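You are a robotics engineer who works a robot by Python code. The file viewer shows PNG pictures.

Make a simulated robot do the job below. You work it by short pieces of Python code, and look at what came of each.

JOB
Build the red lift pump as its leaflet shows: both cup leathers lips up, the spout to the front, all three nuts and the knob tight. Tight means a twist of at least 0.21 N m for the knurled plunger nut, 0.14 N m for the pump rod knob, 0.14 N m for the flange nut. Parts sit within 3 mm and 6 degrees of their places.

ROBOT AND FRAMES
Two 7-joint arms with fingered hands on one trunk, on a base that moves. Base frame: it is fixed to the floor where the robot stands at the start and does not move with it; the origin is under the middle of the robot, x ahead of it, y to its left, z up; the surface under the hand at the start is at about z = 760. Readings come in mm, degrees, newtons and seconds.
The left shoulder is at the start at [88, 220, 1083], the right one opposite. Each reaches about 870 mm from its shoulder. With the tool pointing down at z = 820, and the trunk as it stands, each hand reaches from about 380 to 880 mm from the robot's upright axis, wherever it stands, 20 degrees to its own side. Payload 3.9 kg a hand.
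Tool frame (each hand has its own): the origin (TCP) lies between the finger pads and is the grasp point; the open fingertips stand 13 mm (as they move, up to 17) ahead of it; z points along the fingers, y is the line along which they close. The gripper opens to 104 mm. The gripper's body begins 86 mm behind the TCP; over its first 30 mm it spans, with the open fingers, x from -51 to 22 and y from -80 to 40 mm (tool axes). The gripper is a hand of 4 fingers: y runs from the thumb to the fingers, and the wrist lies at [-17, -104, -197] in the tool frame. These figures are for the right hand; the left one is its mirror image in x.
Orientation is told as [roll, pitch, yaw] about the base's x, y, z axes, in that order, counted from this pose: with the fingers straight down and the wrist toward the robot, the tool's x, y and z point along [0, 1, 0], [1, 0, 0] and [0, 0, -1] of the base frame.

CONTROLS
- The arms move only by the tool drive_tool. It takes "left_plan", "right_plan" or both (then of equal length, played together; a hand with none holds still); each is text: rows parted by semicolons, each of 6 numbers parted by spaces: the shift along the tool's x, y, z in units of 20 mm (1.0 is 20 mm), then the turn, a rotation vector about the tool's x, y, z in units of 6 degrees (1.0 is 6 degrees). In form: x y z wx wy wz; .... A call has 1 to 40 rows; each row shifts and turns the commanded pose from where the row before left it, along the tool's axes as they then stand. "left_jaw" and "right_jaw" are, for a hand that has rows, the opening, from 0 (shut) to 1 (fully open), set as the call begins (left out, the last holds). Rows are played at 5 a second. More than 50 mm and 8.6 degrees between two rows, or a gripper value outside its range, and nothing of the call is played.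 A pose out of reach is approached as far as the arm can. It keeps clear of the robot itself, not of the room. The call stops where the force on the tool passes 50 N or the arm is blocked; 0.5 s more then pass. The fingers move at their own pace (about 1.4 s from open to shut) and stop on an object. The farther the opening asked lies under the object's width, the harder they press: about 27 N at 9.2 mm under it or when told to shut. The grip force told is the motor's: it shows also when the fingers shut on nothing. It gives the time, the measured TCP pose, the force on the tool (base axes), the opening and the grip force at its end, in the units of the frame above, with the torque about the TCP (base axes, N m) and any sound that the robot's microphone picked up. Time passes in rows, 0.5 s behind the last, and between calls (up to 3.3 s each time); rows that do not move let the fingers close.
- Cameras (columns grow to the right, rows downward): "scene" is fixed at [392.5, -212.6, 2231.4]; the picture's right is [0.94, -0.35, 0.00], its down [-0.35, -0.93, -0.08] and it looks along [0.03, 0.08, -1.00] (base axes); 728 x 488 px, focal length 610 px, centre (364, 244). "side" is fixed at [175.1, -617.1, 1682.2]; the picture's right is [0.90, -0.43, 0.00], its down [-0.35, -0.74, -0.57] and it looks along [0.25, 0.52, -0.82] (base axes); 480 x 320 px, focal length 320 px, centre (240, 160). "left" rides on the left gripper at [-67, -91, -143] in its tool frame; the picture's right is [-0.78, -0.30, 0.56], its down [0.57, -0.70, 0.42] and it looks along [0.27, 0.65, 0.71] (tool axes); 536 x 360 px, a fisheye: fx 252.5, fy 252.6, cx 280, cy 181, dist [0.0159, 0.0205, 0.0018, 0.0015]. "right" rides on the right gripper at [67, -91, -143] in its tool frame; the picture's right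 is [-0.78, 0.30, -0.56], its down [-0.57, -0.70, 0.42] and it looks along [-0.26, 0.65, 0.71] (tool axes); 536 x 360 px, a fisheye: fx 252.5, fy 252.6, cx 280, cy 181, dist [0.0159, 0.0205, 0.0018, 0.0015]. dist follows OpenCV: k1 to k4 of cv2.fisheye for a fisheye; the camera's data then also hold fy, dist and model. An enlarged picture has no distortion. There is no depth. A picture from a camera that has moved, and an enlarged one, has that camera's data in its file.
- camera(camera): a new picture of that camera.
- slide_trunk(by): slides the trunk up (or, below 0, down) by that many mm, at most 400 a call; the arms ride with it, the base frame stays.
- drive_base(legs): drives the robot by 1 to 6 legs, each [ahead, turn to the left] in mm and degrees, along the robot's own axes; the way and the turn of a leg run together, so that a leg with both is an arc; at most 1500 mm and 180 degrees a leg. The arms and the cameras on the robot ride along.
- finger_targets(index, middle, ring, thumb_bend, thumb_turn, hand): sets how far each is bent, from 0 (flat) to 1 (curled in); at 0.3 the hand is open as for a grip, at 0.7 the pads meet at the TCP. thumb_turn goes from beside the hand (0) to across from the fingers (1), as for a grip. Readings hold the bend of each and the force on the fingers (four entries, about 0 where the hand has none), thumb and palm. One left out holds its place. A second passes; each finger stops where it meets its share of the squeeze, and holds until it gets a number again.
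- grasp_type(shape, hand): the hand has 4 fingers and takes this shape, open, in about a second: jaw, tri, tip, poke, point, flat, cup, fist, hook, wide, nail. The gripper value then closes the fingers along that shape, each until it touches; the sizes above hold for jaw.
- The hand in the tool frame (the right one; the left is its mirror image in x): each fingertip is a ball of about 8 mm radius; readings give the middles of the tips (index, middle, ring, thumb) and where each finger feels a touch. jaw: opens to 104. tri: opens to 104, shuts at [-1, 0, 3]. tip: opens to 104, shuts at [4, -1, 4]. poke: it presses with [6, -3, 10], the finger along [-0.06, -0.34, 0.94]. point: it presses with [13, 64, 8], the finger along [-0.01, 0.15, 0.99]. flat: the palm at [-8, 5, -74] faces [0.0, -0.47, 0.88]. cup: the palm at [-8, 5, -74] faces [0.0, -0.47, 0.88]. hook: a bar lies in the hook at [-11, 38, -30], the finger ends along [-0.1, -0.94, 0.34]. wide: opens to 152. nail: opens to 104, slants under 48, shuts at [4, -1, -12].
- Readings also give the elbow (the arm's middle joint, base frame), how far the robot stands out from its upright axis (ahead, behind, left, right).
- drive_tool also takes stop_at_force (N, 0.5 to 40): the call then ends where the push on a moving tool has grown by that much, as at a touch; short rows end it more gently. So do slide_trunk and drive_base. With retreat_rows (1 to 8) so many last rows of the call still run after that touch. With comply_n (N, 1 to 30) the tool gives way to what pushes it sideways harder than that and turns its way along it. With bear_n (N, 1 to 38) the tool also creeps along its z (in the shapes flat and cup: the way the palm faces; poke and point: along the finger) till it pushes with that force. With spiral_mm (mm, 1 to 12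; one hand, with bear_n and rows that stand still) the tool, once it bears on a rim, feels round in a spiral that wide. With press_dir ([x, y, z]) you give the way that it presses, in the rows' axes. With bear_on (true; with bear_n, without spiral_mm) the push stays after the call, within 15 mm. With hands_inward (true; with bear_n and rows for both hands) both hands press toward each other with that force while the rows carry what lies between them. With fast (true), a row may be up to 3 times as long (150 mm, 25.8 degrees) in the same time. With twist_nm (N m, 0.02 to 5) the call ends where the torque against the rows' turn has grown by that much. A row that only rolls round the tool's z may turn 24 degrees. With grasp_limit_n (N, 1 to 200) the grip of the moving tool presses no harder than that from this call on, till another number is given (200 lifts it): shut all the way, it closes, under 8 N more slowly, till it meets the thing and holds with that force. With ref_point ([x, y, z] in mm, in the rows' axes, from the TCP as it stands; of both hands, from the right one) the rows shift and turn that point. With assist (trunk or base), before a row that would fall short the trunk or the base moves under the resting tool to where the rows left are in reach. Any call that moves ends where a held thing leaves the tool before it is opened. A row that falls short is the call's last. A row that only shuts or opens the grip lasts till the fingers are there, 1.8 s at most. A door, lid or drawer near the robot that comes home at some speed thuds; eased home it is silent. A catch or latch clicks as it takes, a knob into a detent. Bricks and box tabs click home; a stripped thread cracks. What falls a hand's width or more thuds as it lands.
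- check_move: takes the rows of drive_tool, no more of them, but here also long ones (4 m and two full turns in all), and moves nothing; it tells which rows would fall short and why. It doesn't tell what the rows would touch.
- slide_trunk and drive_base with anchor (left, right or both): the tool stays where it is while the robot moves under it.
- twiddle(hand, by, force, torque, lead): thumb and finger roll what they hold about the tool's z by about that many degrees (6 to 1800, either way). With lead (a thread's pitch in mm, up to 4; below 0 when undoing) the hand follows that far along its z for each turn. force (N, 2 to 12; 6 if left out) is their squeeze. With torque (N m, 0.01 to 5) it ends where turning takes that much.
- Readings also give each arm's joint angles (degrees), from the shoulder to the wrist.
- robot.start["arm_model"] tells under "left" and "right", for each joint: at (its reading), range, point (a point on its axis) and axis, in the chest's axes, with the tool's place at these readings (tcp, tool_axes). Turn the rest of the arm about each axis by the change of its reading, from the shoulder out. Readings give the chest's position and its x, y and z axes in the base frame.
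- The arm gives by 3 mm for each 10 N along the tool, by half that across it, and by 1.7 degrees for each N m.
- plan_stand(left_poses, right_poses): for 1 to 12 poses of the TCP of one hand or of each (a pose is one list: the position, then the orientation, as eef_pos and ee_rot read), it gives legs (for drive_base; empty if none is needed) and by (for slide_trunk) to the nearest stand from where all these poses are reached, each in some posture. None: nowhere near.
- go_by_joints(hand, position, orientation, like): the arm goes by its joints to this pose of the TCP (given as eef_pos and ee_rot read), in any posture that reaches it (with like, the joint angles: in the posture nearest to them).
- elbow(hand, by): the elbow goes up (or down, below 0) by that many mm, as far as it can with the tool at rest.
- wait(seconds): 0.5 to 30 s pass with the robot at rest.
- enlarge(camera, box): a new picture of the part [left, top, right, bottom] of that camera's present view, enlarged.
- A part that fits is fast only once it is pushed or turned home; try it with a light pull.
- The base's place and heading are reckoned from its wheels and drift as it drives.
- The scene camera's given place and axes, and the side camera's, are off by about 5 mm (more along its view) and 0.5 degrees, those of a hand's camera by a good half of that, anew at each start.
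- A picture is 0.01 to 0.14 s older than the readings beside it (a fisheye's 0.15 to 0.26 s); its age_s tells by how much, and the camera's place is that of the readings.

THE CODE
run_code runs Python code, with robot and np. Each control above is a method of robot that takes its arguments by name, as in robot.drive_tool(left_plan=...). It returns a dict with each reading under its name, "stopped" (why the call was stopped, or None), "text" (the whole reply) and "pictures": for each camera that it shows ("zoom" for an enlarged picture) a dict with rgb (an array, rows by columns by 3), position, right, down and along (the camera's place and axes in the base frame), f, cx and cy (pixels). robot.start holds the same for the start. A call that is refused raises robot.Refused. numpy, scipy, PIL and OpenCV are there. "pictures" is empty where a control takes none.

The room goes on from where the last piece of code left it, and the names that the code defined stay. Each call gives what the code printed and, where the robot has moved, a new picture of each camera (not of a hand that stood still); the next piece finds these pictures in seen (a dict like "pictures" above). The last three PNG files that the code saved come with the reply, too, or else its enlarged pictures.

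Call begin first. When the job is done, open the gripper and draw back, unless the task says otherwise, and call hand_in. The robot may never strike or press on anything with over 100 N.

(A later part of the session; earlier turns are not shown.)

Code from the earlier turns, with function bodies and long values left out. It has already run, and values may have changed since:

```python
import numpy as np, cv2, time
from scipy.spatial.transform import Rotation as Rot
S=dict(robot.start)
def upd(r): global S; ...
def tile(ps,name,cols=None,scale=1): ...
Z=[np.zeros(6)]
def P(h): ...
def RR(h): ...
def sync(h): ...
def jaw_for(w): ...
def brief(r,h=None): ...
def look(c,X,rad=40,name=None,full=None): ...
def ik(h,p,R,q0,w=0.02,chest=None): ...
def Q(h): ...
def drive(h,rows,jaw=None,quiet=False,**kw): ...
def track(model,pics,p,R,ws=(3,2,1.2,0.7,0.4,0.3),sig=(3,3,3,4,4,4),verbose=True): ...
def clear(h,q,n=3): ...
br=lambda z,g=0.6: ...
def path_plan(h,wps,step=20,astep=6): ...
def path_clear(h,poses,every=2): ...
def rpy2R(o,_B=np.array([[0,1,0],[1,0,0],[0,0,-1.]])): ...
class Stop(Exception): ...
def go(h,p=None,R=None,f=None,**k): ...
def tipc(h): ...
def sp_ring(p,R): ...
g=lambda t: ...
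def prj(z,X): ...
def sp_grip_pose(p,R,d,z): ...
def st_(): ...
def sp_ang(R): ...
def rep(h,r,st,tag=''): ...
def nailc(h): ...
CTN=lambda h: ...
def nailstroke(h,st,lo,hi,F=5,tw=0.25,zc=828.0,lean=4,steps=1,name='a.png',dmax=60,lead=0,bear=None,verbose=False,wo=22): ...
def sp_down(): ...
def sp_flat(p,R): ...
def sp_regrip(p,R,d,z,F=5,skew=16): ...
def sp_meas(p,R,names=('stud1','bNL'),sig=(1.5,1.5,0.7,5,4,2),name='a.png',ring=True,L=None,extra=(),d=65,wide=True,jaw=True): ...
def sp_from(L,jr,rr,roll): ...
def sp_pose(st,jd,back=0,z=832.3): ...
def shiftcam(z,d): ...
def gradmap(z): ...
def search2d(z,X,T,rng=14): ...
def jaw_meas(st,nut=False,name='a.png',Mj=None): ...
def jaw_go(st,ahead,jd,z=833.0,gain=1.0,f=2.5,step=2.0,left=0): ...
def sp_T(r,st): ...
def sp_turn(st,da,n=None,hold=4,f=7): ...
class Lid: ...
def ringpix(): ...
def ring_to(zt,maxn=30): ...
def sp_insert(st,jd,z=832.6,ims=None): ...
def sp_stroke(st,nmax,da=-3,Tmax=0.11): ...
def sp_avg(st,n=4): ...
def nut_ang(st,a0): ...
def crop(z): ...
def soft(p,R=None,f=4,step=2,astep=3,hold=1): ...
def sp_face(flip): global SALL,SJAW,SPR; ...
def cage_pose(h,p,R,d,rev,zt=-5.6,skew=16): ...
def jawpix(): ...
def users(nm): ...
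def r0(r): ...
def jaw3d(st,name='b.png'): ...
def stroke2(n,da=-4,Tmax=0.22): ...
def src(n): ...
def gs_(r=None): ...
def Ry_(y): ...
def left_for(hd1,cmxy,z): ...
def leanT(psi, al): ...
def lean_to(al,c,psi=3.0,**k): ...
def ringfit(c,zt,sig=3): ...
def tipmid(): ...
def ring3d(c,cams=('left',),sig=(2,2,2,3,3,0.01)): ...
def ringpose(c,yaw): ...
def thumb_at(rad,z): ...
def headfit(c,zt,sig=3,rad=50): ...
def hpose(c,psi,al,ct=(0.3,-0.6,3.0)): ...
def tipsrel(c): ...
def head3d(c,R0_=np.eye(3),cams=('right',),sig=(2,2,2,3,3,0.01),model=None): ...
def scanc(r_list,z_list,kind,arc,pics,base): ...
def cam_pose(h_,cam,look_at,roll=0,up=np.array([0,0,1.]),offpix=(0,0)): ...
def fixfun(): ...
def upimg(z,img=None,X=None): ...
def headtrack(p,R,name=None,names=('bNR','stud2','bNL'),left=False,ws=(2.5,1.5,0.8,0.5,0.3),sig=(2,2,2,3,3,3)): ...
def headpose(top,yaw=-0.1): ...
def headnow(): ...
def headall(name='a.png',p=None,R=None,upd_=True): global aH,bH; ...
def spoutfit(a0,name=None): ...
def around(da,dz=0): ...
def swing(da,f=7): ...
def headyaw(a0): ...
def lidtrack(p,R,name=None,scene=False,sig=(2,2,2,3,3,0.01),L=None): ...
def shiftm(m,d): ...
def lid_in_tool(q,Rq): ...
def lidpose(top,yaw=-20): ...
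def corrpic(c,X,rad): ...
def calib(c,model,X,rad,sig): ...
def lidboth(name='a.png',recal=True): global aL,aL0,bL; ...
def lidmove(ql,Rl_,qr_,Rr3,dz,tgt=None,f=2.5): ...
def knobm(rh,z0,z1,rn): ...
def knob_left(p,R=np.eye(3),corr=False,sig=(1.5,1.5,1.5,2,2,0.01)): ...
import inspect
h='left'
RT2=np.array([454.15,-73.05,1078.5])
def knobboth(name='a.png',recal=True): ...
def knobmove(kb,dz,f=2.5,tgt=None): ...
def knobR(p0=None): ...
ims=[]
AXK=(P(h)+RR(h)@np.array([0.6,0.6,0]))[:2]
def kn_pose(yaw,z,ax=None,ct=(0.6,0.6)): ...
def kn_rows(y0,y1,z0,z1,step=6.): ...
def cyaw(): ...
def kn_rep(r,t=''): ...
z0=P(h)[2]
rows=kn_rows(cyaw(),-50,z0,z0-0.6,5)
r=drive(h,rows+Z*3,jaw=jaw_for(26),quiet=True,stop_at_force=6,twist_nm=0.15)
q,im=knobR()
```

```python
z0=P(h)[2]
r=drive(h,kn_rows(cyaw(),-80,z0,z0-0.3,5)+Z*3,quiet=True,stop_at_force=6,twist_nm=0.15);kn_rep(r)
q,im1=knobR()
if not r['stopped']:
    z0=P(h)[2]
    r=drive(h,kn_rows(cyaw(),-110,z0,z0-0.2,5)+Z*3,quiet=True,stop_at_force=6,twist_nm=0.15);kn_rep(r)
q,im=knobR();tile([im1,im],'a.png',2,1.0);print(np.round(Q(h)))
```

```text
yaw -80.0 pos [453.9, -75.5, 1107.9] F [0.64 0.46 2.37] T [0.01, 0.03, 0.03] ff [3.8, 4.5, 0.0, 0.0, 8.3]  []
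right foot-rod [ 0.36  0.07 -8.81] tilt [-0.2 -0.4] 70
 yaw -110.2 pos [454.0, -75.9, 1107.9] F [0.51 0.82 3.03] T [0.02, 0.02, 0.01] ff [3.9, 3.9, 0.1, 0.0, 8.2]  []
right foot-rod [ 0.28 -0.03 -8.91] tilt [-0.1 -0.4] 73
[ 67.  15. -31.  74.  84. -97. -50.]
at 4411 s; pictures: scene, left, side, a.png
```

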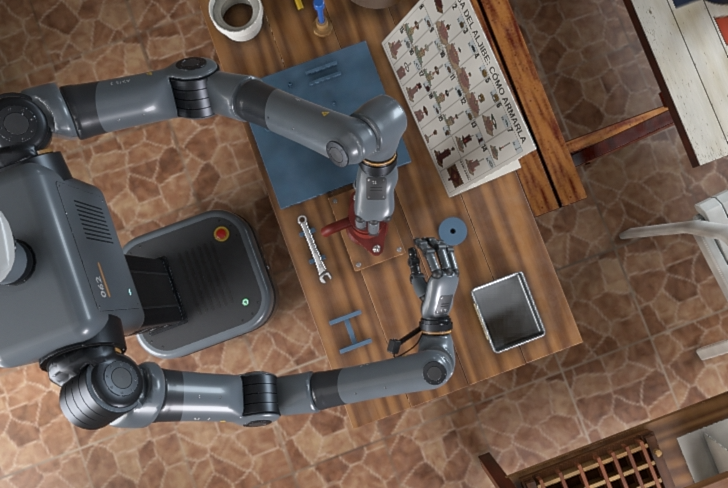

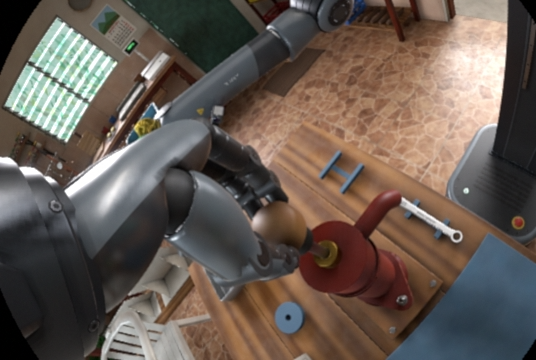

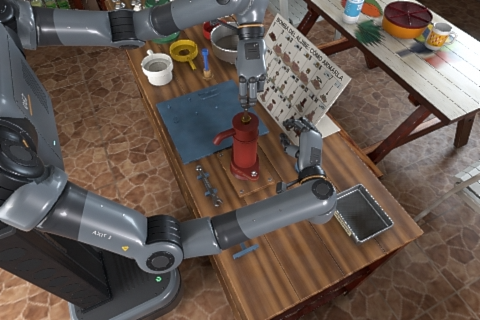

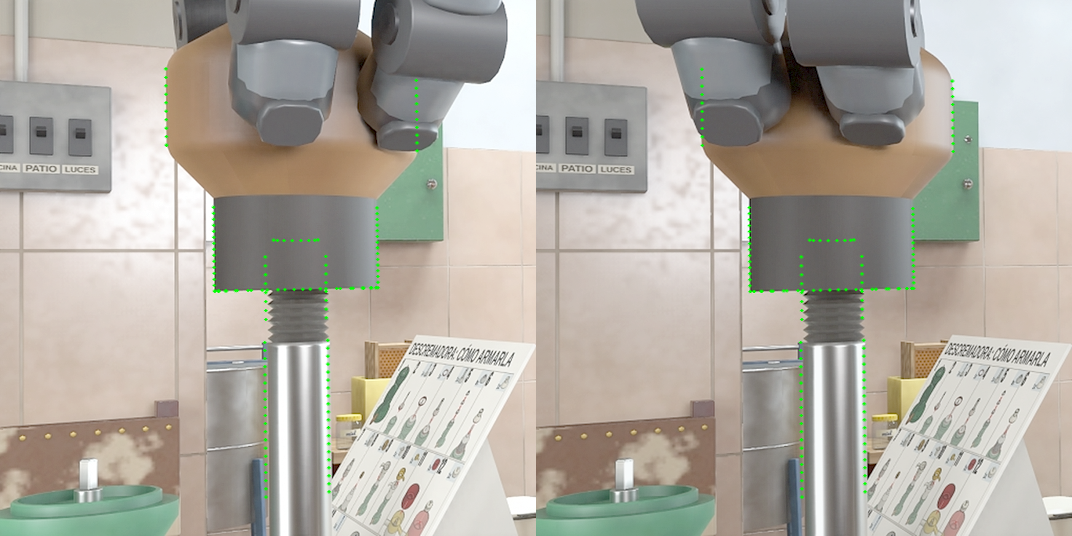

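```python
FOOT=q[2]
def kn_back(y0=-8,dz=36.8,op=46):
    r=drive(h,Z*3,jaw=jaw_for(op),quiet=True,grasp_limit_n=200)
    assert max(r[h+'_finger forces'])<1.0,r[h+'_finger forces']
    r=drive(h,kn_rows(cyaw(),y0,P(h)[2],FOOT+dz,8)+Z,quiet=True,stop_at_force=5)
    if r['stopped']: kn_rep(r,'back');raise Stop(r['stopped'])
def kn_grip(j=26,lim=10):
    r=drive(h,Z*4,jaw=jaw_for(j),quiet=True,grasp_limit_n=lim);kn_rep(r,'grip');return r
def kn_stroke(y1=-116,tw_=0.10,step=7,f=7):
    z0=P(h)[2];y0=cyaw()
    r=drive(h,kn_rows(y0,y1,z0,z0-1.5*(y0-y1)/360,step)+Z*2,quiet=True,stop_at_force=f,twist_nm=tw_);kn_rep(r,'turn');return r
def kn_loop(n):
    global FOOT
    ims=[]
    for i in range(n):
        kn_back();r=kn_grip();r=kn_stroke()
        q,im=knobR(np.r_[RT2[:2],FOOT-0.4]);d=FOOT-q[2];FOOT=q[2];print('   advance %.2f'%d);ims.append(im)
        if r['stopped'] or d<0.25: break
    tile(ims[-2:],'a.png',2,1.0)
kn_loop(2)
```

```text
grip yaw -8.1 pos [455.0, -77.2, 1105.5] F [0.64 0.13 0.16] T [0.02, -0.04, -0.04] ff [4.7, 5.9, 0.0, 0.0, 9.7]  []
turn yaw -115.7 pos [452.3, -73.9, 1105.5] F [-1.36  1.18  0.67] T [0.01, 0.01, 0.07] ff [4.5, 6.4, 0.0, 0.1, 10.2]  []
right foot-rod [ 1.59  0.05 -9.36] tilt [ 0.3 -0.3] 69
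   advance 0.45
grip yaw -8.2 pos [454.4, -77.7, 1106.2] F [ 0.36 -0.03  0.36] T [0.04, -0.03, -0.03] ff [2.1, 4.7, 0.1, 0.0, 6.0]  []
turn yaw -115.8 pos [453.3, -74.8, 1106.8] F [-0.97  1.02  0.3 ] T [0.01, 0.01, 0.04] ff [1.5, 4.8, 0.0, 0.0, 6.6]  []
right foot-rod [ 1.92  0.07 -9.77] tilt [ 0.3 -0.3] 69
   advance 0.41
at 4433 s; pictures: scene, left, side, a.png
```

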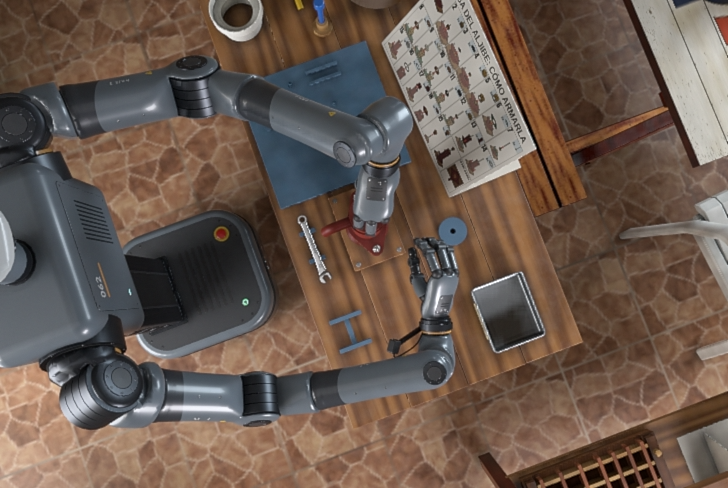

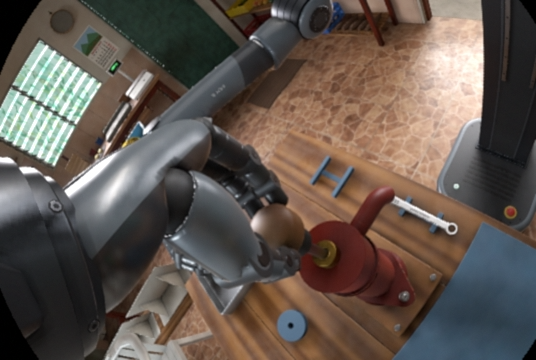

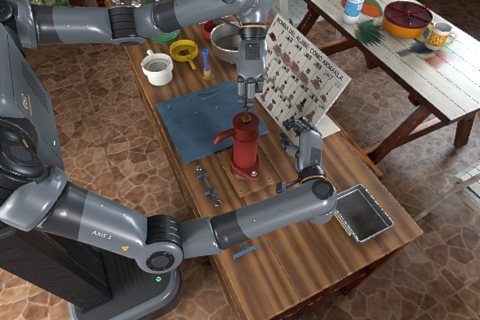

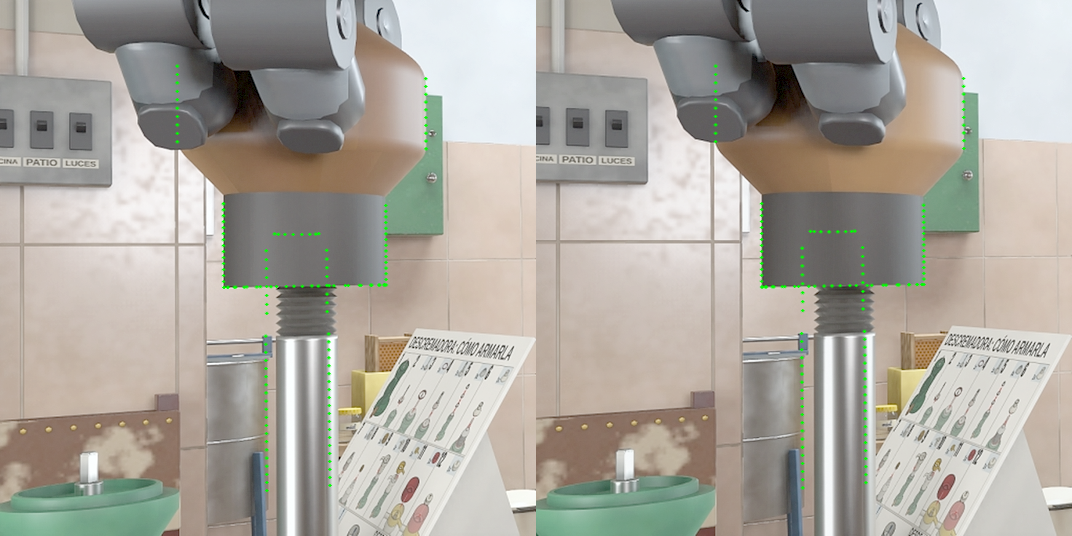

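```python
AXK=np.array([454.6,-75.2])
kn_loop(3)
```

```text
grip yaw -8.1 pos [454.8, -77.1, 1106.9] F [0.55 0.16 0.2 ] T [-0.01, 0.02, -0.01] ff [2.4, 4.0, 0.1, 0.0, 5.8]  []
turn yaw -116.2 pos [455.4, -73.4, 1106.3] F [0.24 0.76 0.19] T [-0.02, -0.02, 0.03] ff [2.4, 4.6, 0.0, 0.0, 6.9]  []
right foot-rod [  1.69   0.1  -10.19] tilt [ 0.2 -0.1] 70
   advance 0.42
grip yaw -8.0 pos [453.9, -76.0, 1105.2] F [ 0.69 -0.26  0.02] T [0.01, -0.05, -0.05] ff [2.9, 4.4, 0.0, 0.0, 5.8]  []
turn yaw -115.8 pos [454.1, -72.9, 1105.9] F [-0.35  0.39 -0.02] T [0.05, -0.01, 0.02] ff [2.5, 4.3, 0.1, 0.1, 6.8]  []
right foot-rod [  1.39   0.07 -10.65] tilt [ 0.1 -0.1] 55
   advance 0.46
grip yaw -8.2 pos [454.8, -75.7, 1105.1] F [ 0.34 -0.09  0.17] T [0.01, 0.06, 0.01] ff [1.9, 3.7, 0.0, 0.1, 5.1]  []
turn yaw -115.9 pos [453.2, -73.7, 1105.3] F [-0.63  0.66  0.51] T [0.0, 0.03, 0.02] ff [3.1, 5.1, 0.1, 0.1, 8.4]  []
right foot-rod [  1.63   0.06 -11.11] tilt [0.4 0. ] 71
   advance 0.45
at 4466 s; pictures: scene, side, a.png
```

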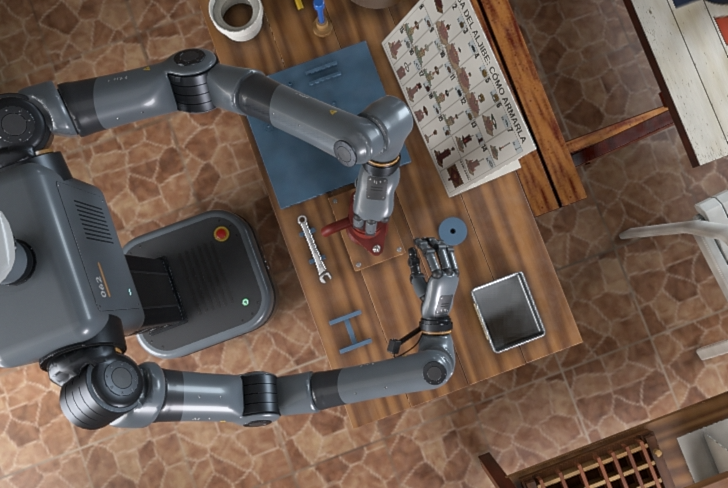

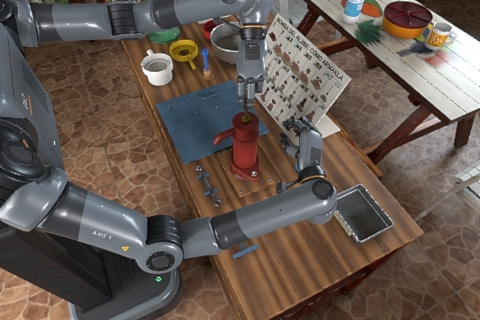

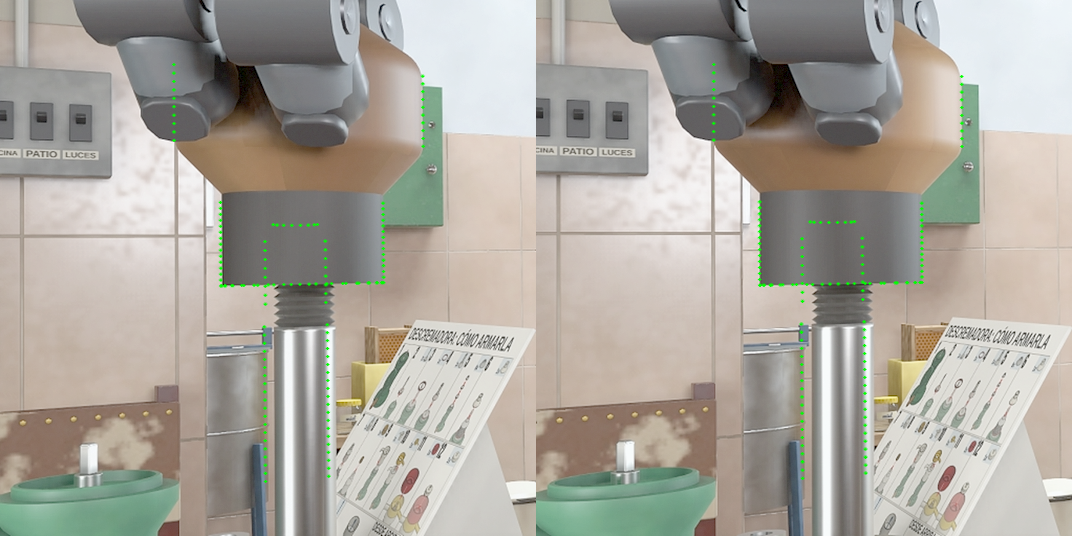

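```python
AXK=np.array([454.6,-75.0])
kn_loop(6)
```

```text
grip yaw -8.2 pos [454.8, -74.1, 1104.2] F [ 0.36 -0.04  0.08] T [0.0, -0.05, -0.03] ff [3.3, 3.7, 0.1, 0.0, 5.8]  []
turn yaw -115.9 pos [455.0, -73.5, 1104.3] F [0.51 0.63 0.16] T [0.0, 0.02, 0.03] ff [4.3, 4.0, 0.1, 0.0, 8.3]  []
right foot-rod [  1.65   0.08 -11.51] tilt [0.3 0.2] 67
   advance 0.40
grip yaw -7.8 pos [453.2, -76.0, 1104.8] F [ 0.46  0.05 -0.2 ] T [-0.05, -0.02, 0.01] ff [2.7, 3.2, 0.1, 0.0, 5.0]  []
turn yaw -116.0 pos [453.6, -72.9, 1104.5] F [0.17 0.94 0.68] T [0.0, 0.0, 0.06] ff [3.3, 5.0, 0.0, 0.0, 8.7]  []
right foot-rod [  1.18  -0.04 -11.86] tilt [0.4 0.1] 71
   advance 0.35
grip yaw -8.2 pos [454.2, -75.5, 1106.4] F [ 0.32 -0.27  0.25] T [-0.02, 0.0, 0.02] ff [2.6, 4.0, 0.0, 0.0, 5.8]  []
turn yaw -116.1 pos [455.1, -74.9, 1106.0] F [-0.3   0.67  0.62] T [0.03, -0.02, 0.01] ff [2.2, 3.7, 0.0, 0.0, 6.4]  []
right foot-rod [  1.04   0.02 -12.27] tilt [0.6 0.3] 71
   advance 0.41
grip yaw -7.8 pos [453.8, -74.9, 1100.7] F [ 0.89 -0.05  0.25] T [-0.01, -0.01, -0.01] ff [3.6, 4.6, 0.0, 0.0, 6.7]  []
turn yaw -116.1 pos [454.9, -73.7, 1101.9] F [0.14 0.18 0.23] T [-0.01, 0.01, 0.04] ff [2.7, 4.5, 0.0, 0.0, 6.6]  []
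right foot-rod [  0.51   0.1  -12.74] tilt [-0.1  0.4] 69
   advance 0.47
grip yaw -8.1 pos [454.3, -74.6, 1103.4] F [0.59 0.09 0.28] T [-0.05, 0.01, -0.02] ff [4.6, 5.4, 0.0, 0.0, 9.2]  []
turn yaw -115.8 pos [453.8, -74.1, 1102.9] F [0.37 0.54 0.26] T [0.01, 0.01, 0.03] ff [4.0, 5.2, 0.0, 0.1, 9.1]  []
right foot-rod [ -0.27   0.09 -13.11] tilt [-0.1  0.6] 70
   advance 0.36
grip yaw -8.3 pos [452.7, -74.0, 1099.8] F [ 0.37 -0.13  0.07] T [0.02, -0.03, 0.01] ff [3.0, 4.6, 0.0, 0.1, 6.8]  []
turn yaw -116.1 pos [453.0, -75.4, 1101.2] F [0.39 1.47 0.32] T [0.02, -0.02, 0.07] ff [3.7, 4.9, 0.1, 0.1, 9.1]  []
right foot-rod [  0.91   0.07 -13.6 ] tilt [0.3 0.6] 72
   advance 0.49
at 4533 s; pictures: scene, left, side, a.png
```

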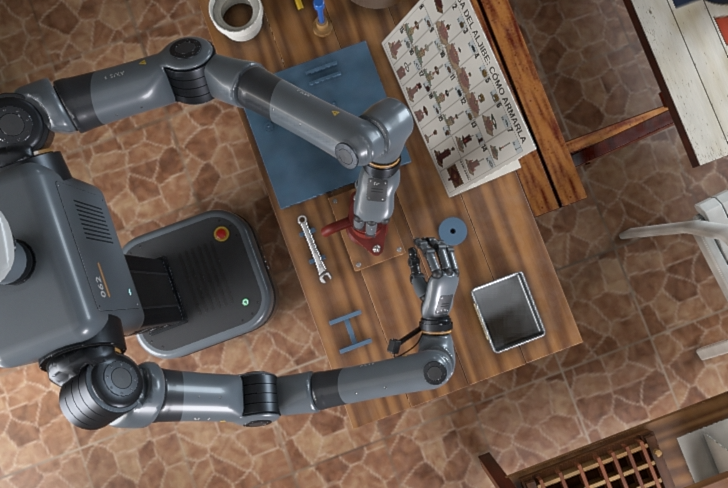

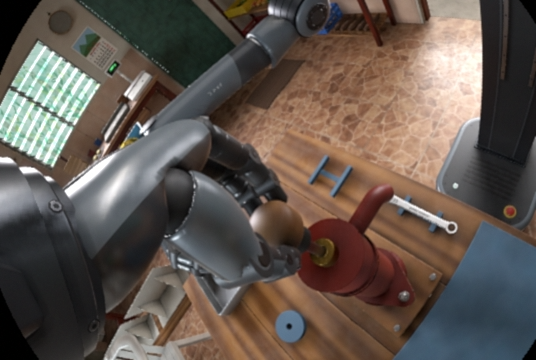

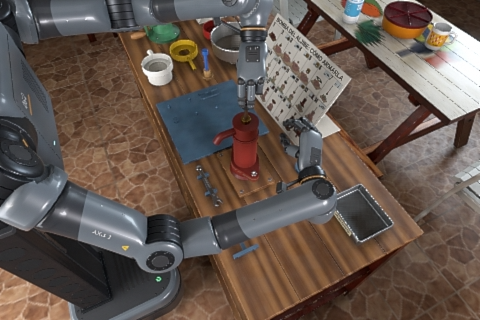

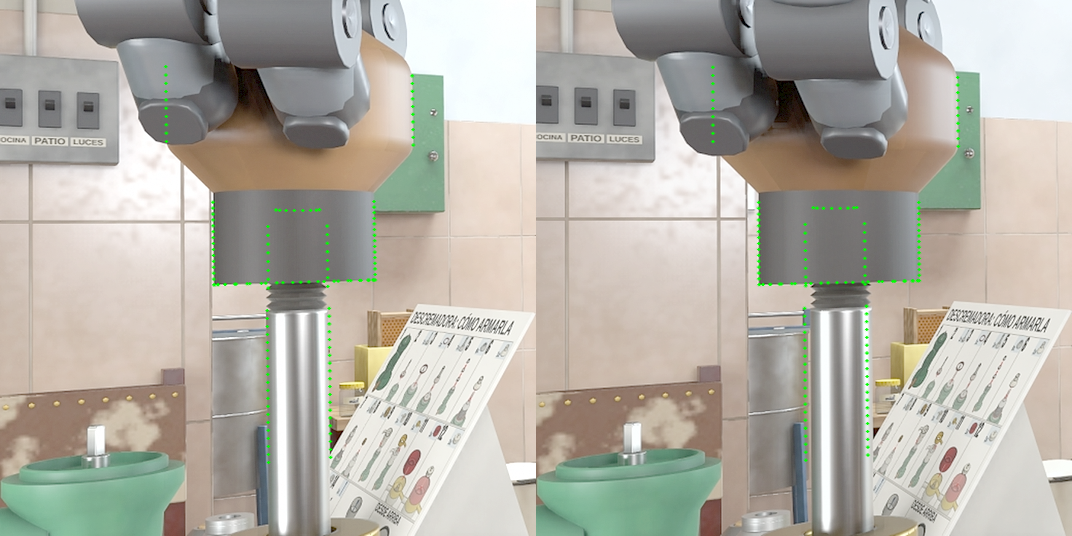

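```python
print(np.round(Q(h)),S['left_elbow'] if 'left_elbow' in S else '')
kn_loop(4);print(np.round(Q(h)))
```

```text
[ 74.  21. -43.  70.  98. -91. -57.] [250.9, 233.0, 1225.7]
grip yaw -7.8 pos [455.0, -75.1, 1103.6] F [0.38 0.25 0.25] T [0.01, -0.01, 0.03] ff [2.8, 3.5, 0.1, 0.0, 5.7]  []
turn yaw -116.4 pos [454.8, -72.6, 1103.0] F [ 0.56 -0.01 -0.61] T [-0.01, 0.0, 0.05] ff [2.7, 3.4, 0.0, 0.0, 5.6]  []
right foot-rod [ -0.46   0.1  -14.01] tilt [-0.1  0.7] 64
   advance 0.41
grip yaw -8.1 pos [453.4, -75.9, 1100.5] F [ 0.66 -0.21  0.1 ] T [-0.02, -0.01, -0.05] ff [3.2, 2.5, 0.0, 0.0, 5.2]  []
turn yaw -115.8 pos [454.4, -74.1, 1100.1] F [ 0.46  0.   -0.07] T [-0.01, -0.01, 0.02] ff [3.4, 2.9, 0.0, 0.1, 6.2]  []
right foot-rod [  0.45   0.05 -14.54] tilt [0.2 0.7] 68
   advance 0.53
grip yaw -8.1 pos [456.1, -76.3, 1101.7] F [ 0.49 -0.1   0.34] T [0.01, 0.01, -0.03] ff [3.5, 4.2, 0.0, 0.0, 7.2]  []
turn yaw -116.1 pos [453.3, -73.2, 1101.3] F [ 0.58 -0.28  1.64] T [-0.03, 0.0, 0.07] ff [3.9, 6.2, 0.0, 0.0, 8.8]  []
right foot-rod [ -0.99  -0.01 -14.61] tilt [-0.1  0.8] 62
   advance 0.07
[ 76.  23. -47.  70. 102. -89. -57.]
at 4568 s; pictures: scene, side, a.png
```

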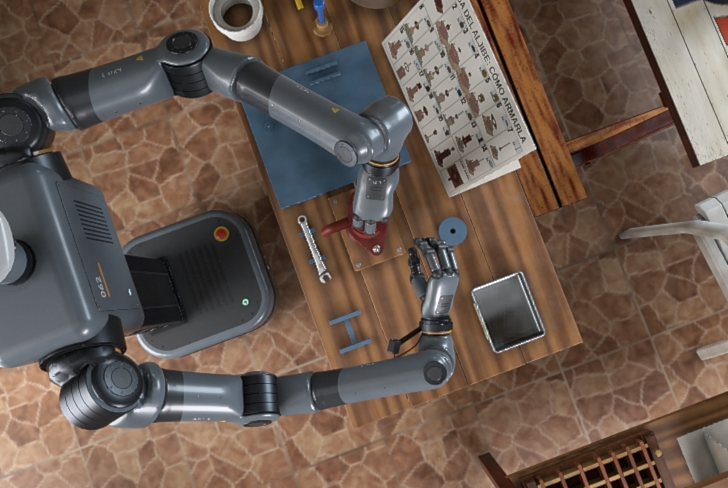

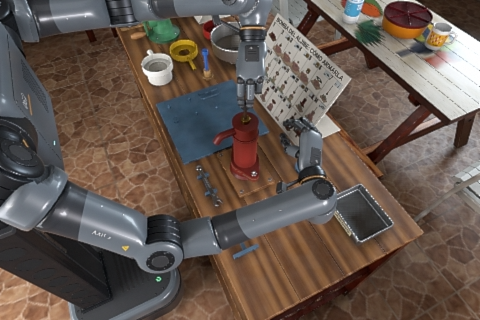

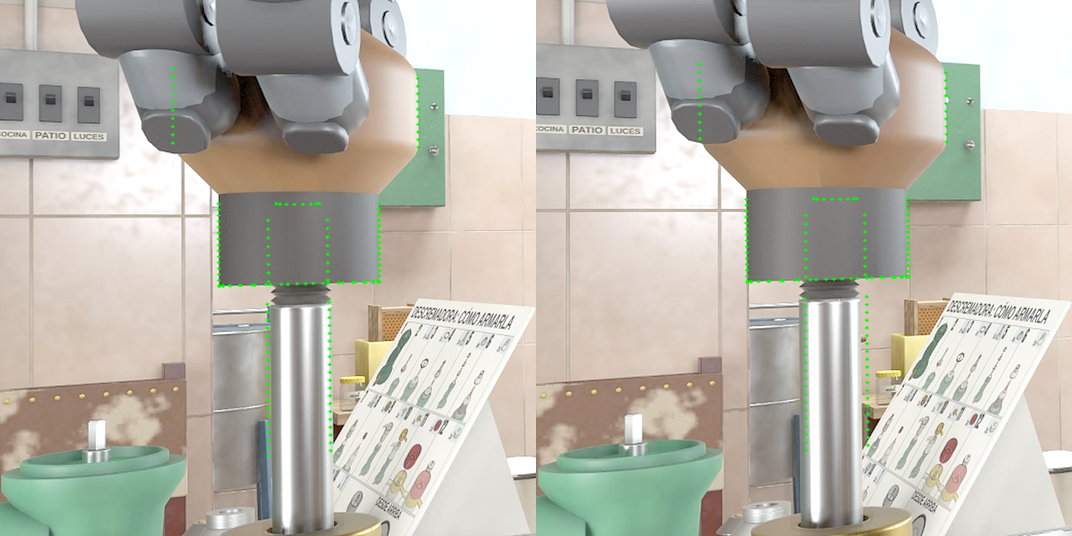

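```python
def kn_gap():
    z=corrpic('right',np.r_[RT2[:2],1062.],16)
    q,_=track([{'kind':'cyl','c0':np.array([0,0,-2.]),'c1':np.array([0,0,-13.]),'r':5.0,'K':16}],[z],np.r_[RT2[:2],1061.5],np.eye(3),sig=(2,0.01,0.01,0.01,0.01,0.01),ws=(2.5,1.5,0.7,0.4),verbose=False)
    return z,q
z,q=kn_gap();print(q,z['rgb'].shape,z['f'])
from PIL import Image
Image.fromarray(br(z,0.8)['rgb']).save('a.png')
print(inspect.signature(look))
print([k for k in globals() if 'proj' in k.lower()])
```

```text
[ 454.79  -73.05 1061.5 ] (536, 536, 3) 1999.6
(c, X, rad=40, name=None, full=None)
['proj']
at 4568 s; pictures: a.png
```

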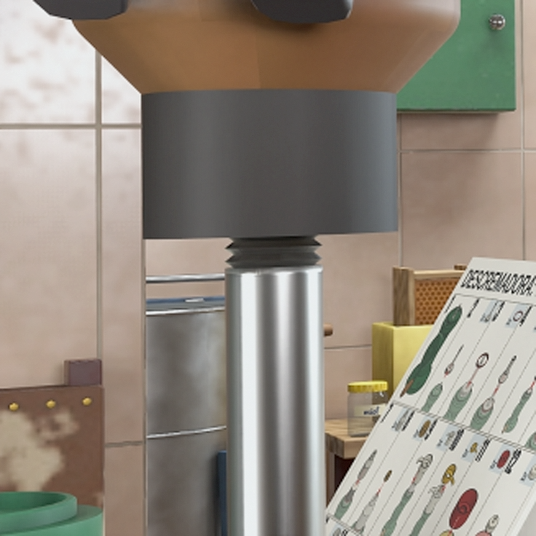

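```python
z1,_=kn_gap()
kn_loop(1)
z2,_=kn_gap()
tile([br(z1,0.8)['rgb'],br(z2,0.8)['rgb']],'a.png',2,1.0)
```

```text
grip yaw -8.1 pos [453.3, -75.8, 1101.4] F [0.23 0.07 0.41] T [-0.01, 0.0, -0.05] ff [2.9, 4.5, 0.0, 0.0, 7.0]  []
turn yaw -115.9 pos [454.6, -73.0, 1101.9] F [-0.09  0.68  0.85] T [0.0, 0.01, 0.03] ff [3.8, 6.4, 0.0, 0.0, 9.5]  []
right foot-rod [  0.77   0.07 -14.74] tilt [0.3 0.8] 68
   advance 0.14
at 4579 s; pictures: scene, side, a.png
```

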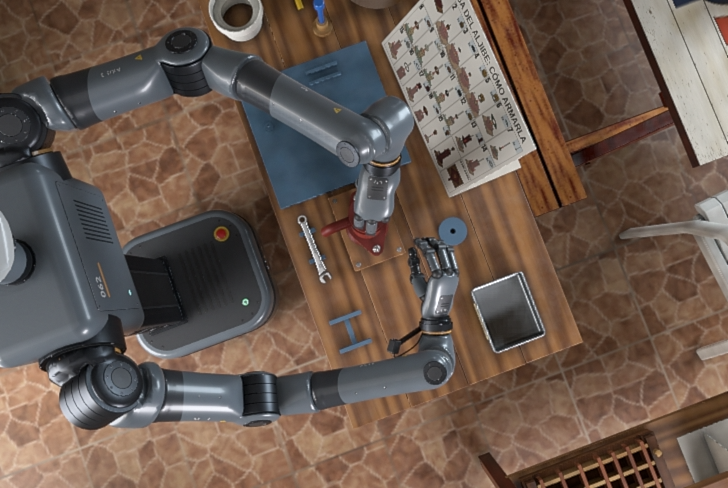

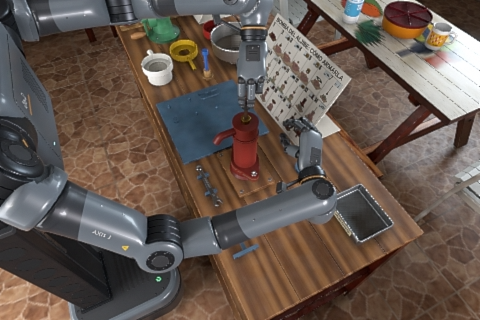

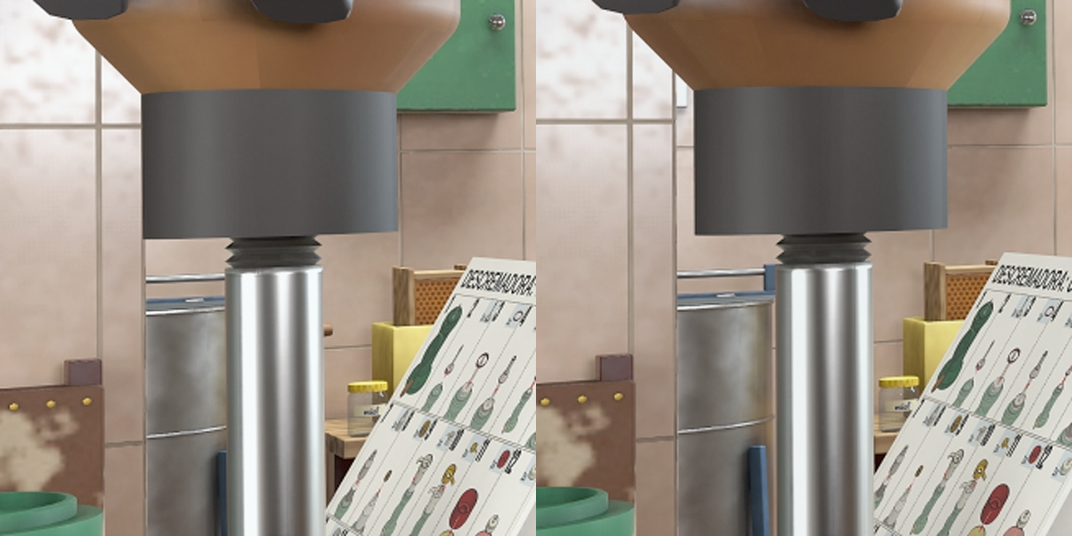

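```python
print(np.round(rpy2R(S['right_ee_rot']),2),np.round(Q('right')))
def rodR(az,pitch=0):
    a=np.radians(az);z=np.array([np.cos(a),np.sin(a),0]);x=np.array([0,0,1.]);y=np.cross(z,x)
    R=np.c_[x,y,z]
    return R@Rot.from_rotvec([0,np.radians(-pitch),0]).as_matrix()
for az in range(70,161,10):
    R=rodR(az);q,e=ik('right',np.array([454,-73.5,1042.]),R,Q('right'))
    print(az,np.round(q),round(e,1),clear('right',q,3))
r=robot.grasp_type(shape='tri',hand='right');upd(r)
print([l for l in r['text'].split('\n') if l.startswith('right') and ('tip' in l or 'bend' in l)])
r=drive('right',Z*6,jaw=jaw_for(10),quiet=True,grasp_limit_n=200)
print([l for l in r['text'].split('\n') if l.startswith('right')])
Image.fromarray(br(look('left',P('right'),90),0.7)['rgb']).save('a.png')
```

```text
[[-0.79  0.61 -0.04]
 [ 0.21  0.33  0.92]
 [ 0.58  0.72 -0.39]] [ 32.  27.   7.  63. 116. -78. -46.]
70 [ -5. -21.   4. 118.  52. -51.  25.] 0.0 [(48, 'palm', 'rod'), (55, 'palm', 'cyl'), (83, 'neck', 'cyl')]
80 [ -0.  -9.   5. 114.  64. -55.  27.] 0.0 [(48, 'palm', 'rod'), (55, 'palm', 'cyl'), (83, 'neck', 'cyl')]
90 [  4.  12.  -1. 107.  84. -50.  28.] 0.0 [(48, 'palm', 'rod'), (55, 'palm', 'cyl'), (83, 'neck', 'cyl')]
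100 [ 13.  31. -10.  99. 110. -47.  19.] 0.0 [(47, 'palm', 'rod'), (54, 'palm', 'cyl'), (83, 'neck', 'cyl')]
110 [ 20.  30. -10.  88. 117. -60.  14.] 0.0 [(47, 'palm', 'rod'), (54, 'palm', 'cyl'), (83, 'neck', 'cyl')]
120 [ 28.  28. -10.  77. 119. -73.  10.] 0.0 [(47, 'palm', 'rod'), (54, 'palm', 'cyl'), (83, 'neck', 'cyl')]
130 [ 36.  25. -10.  63. 119. -86.   6.] 0.0 [(47, 'palm', 'rod'), (54, 'palm', 'cyl'), (82, 'neck', 'cyl')]
140 [  48.   21.   -8.   44.  116. -100.    0.] 0.0 [(47, 'palm', 'rod'), (54, 'palm', 'cyl'), (82, 'neck', 'cyl')]
150 [  62.   14.    9.   21.   93. -113.   -9.] 10.2 [(41, 'palm', 'rod'), (55, 'palm', 'cyl'), (83, 'neck', 'cyl')]
160 [  63.   17.  -13.   21.  112. -113.  -10.] 30.6 [(29, 'palm', 'rod'), (56, 'palm', 'cyl'), (81, 'neck', 'rod')]
['right_bend: [0.32, 0.31, 0.93, 0.36, 0.98]', 'right_fingertips: [[11.8, 58.4, 2.9], [-11.1, 58.1, 4.0], [-29.0, -8.8, -50.6], [0.6, -59.0, 0.9]]']
['right_eef_pos: [521.7, -177.7, 1041.4]', 'right_ee_rot: [55.8, -45.7, 28.4]', 'right_contact_force: [0.7, 0.4, 0.1]', 'right_mean force: [-0.14, -0.1, -0.07]', 'right_torque: [-0.01, 0.0, 0.02]', 'right_gripper_width: 9.9', 'right_finger_force: 0.0', 'right_shape: tri', 'right_bend: [0.66, 0.66, 0.95, 0.66, 1.0]', 'right_finger forces: [0.0, 0.0, 0.0, 0.0, 0.0, 0.0]', 'right_fingertips: [[8.2, 13.1, 3.7], [-11.3, 12.5, 4.1], [-29.3, -6.3, -53.4], [0.0, -14.2, 3.2]]', 'right_joint angles: [31.9, 26.7, 7.2, 63.4, 116.3, -77.7, -46.5]', 'right_elbow: [133.5, -341.6, 1068.0]', "right joints allow a turn about the tool's z of: [180.0, -20.0]"]
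at 4584 s; pictures: scene, right, side, a.png
```

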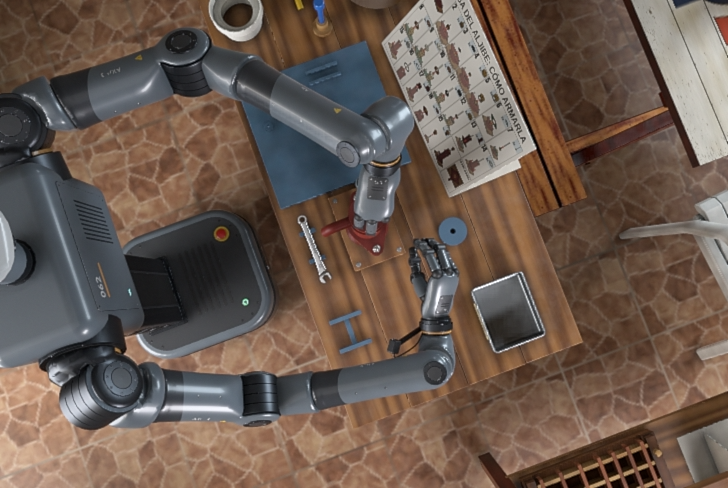

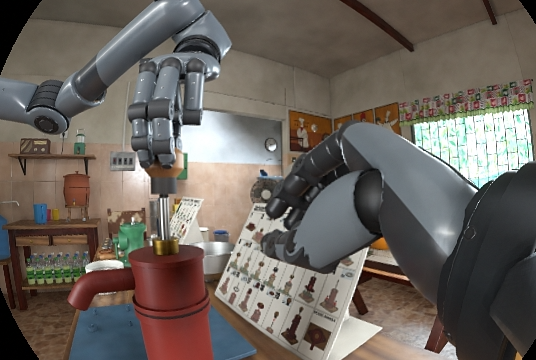

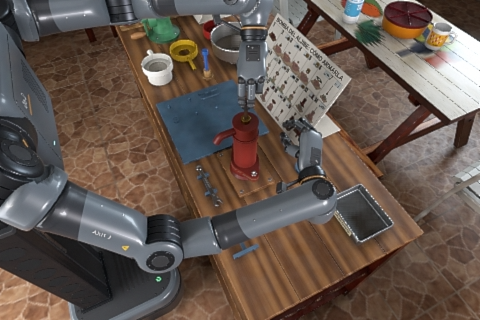

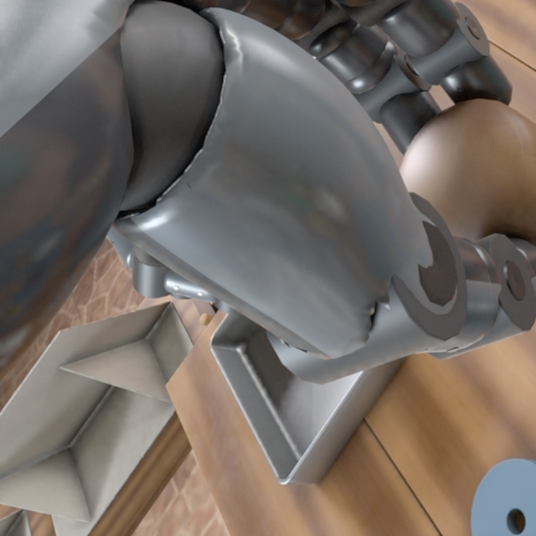

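```python
h='left'
kn_back(y0=-15)
h='right'
sync('right')
RG=rodR(110,15);CG=np.array([454.3,-73.6,1043.5])
print(np.round(RG,2))
pS=CG-RG@np.array([0,0,60.])
rows,poses=path_plan('right',[(P('right')+[-5,0,20],RR('right')),(pS,RG)],8,4);print(len(rows));path_clear('right',poses,4)
r=drive('right',rows+Z*2,jaw=jaw_for(30),quiet=True,stop_at_force=5);brief(r,'right');print(r['right_fingertips'])
tile([br(look('right',CG,60),0.7)['rgb'],br(look('left',CG,70),0.7)['rgb'],br(look('side',CG,70),0.7)['rgb']],'a.png',2,1.0)
```

```text
[[-0.09  0.94 -0.33]
 [ 0.24  0.34  0.91]
 [ 0.97  0.   -0.26]]
16
0 [ 31.  27.   7.  65. 116. -77. -45.] 0.0 [(161, 'palm', 'rod'), (174, 'palm', 'cyl')]
4 [ 28.  29.   5.  73. 115. -73. -33.] 0.0 [(153, 'palm', 'rod'), (174, 'palm', 'cyl')]
8 [ 26.  32.  -0.  81. 112. -68. -15.] 0.0 [(136, 'palm', 'rod'), (157, 'palm', 'cyl')]
12 [ 24.  35.  -5.  86. 110. -65.   3.] 0.0 [(119, 'palm', 'rod'), (138, 'palm', 'cyl')]
15 [ 24.  38.  -8.  89. 108. -65.  17.] 0.0 [(106, 'palm', 'rod'), (123, 'palm', 'cyl')]
R pos [ 473.1 -128.6 1058.1] rot [74.8  0.  19.9] F [ 0.31  0.09 -0.05] T [-0.02 -0.03  0.01] w 29.7 gf 0.0 t 4592.3
  extra {'stops so far': '2, the hardest at 74 N'}
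[[8.6, 22.8, 4.1], [-11.1, 22.9, 4.1], [-29.3, -6.3, -53.4], [-0.5, -23.7, 3.2]]
at 4593 s; pictures: scene, right, left, side, a.png
```

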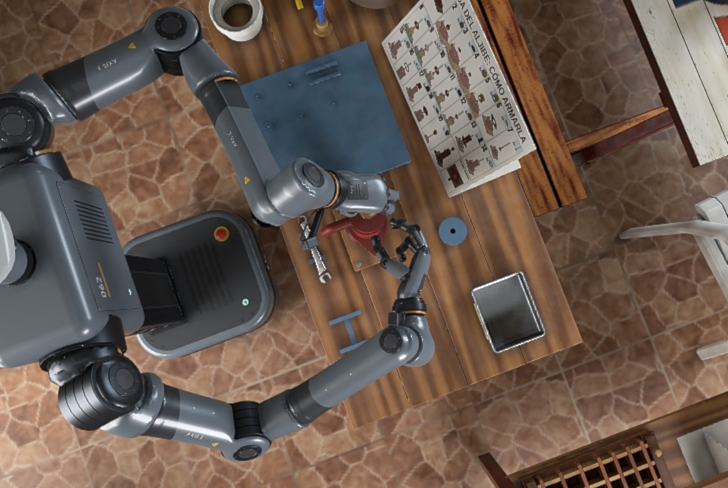

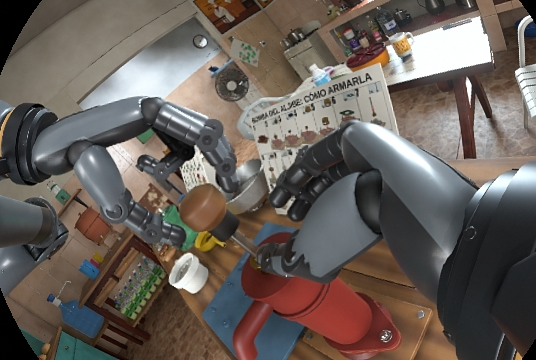

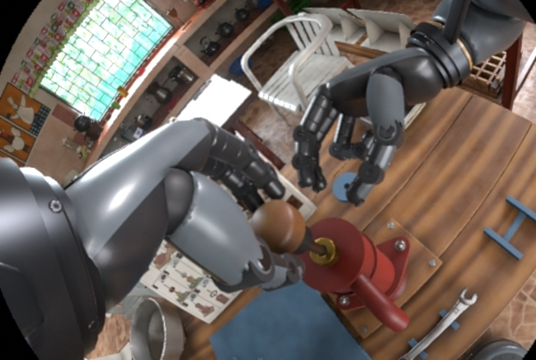

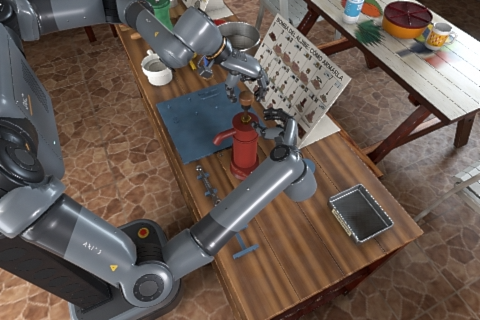

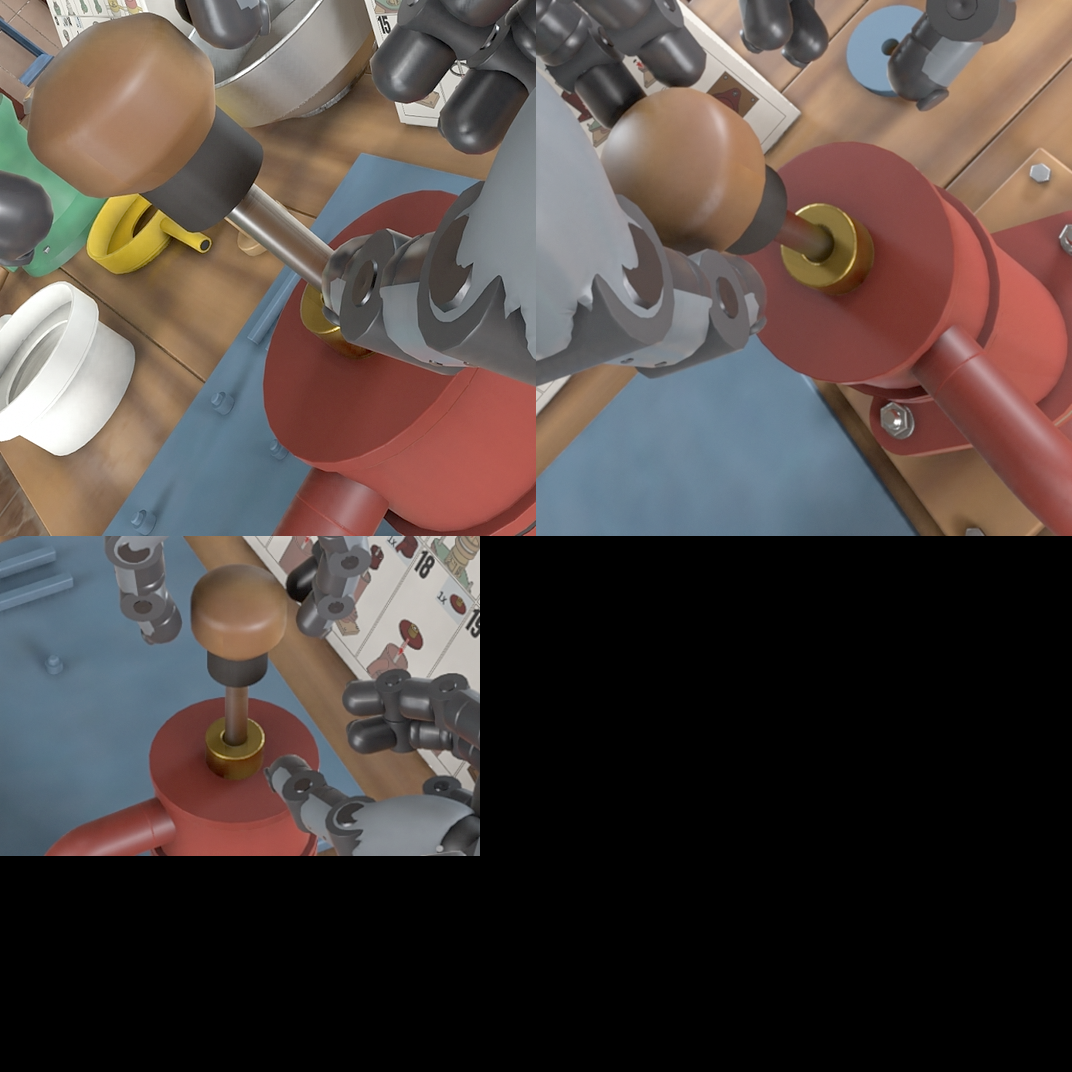

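```python
h='right'
CT=np.array([-1.3,-0.4,3.5])
pG=np.array([454.6,-73.6,1043.0])-RG@CT
try:
    go(h,pG-RG@[0,0,22.]-[0,0,2],RG,step=6,hold=1,f=3,jaw=jaw_for(32))
    go(h,pG,RG,step=3,hold=2,f=2.5)
except Stop as e: print('STOP',e)
tile([br(look('right',CG,45),0.7)['rgb'],br(look('left',CG,50),0.7)['rgb'],upimg(br(look('side',CG,45),0.7)['rgb'],1.6) if False else br(look('side',CG,45),0.7)['rgb']],'a.png',2,1.0)
print(S['right_fingertips'],S['right_finger forces'])
```

```text
R pos [ 462.1  -95.  1049.2] rot [74.8 -0.1 19.9] F [ 0.1 -0.2  0.3] T [-0.04  0.   -0.02] w 31.2 gf 0.0 t 4594.6
  extra {'stops so far': '2, the hardest at 74 N'}
R pos [ 456.1  -76.1 1044.9] rot [74.7 -0.1 20. ] F [ 0.01 -0.17 -0.08] T [0. 0. 0.] w 31.2 gf 0.0 t 4596.8
  extra {'stops so far': '2, the hardest at 74 N'}
[[8.4, 23.6, 4.1], [-10.8, 24.7, 4.1], [-29.3, -6.3, -53.4], [-0.6, -25.1, 2.6]] [0.0, 0.1, 0.0, 0.0, 0.1, 0.0]
at 4597 s; pictures: scene, right, side, a.png
```

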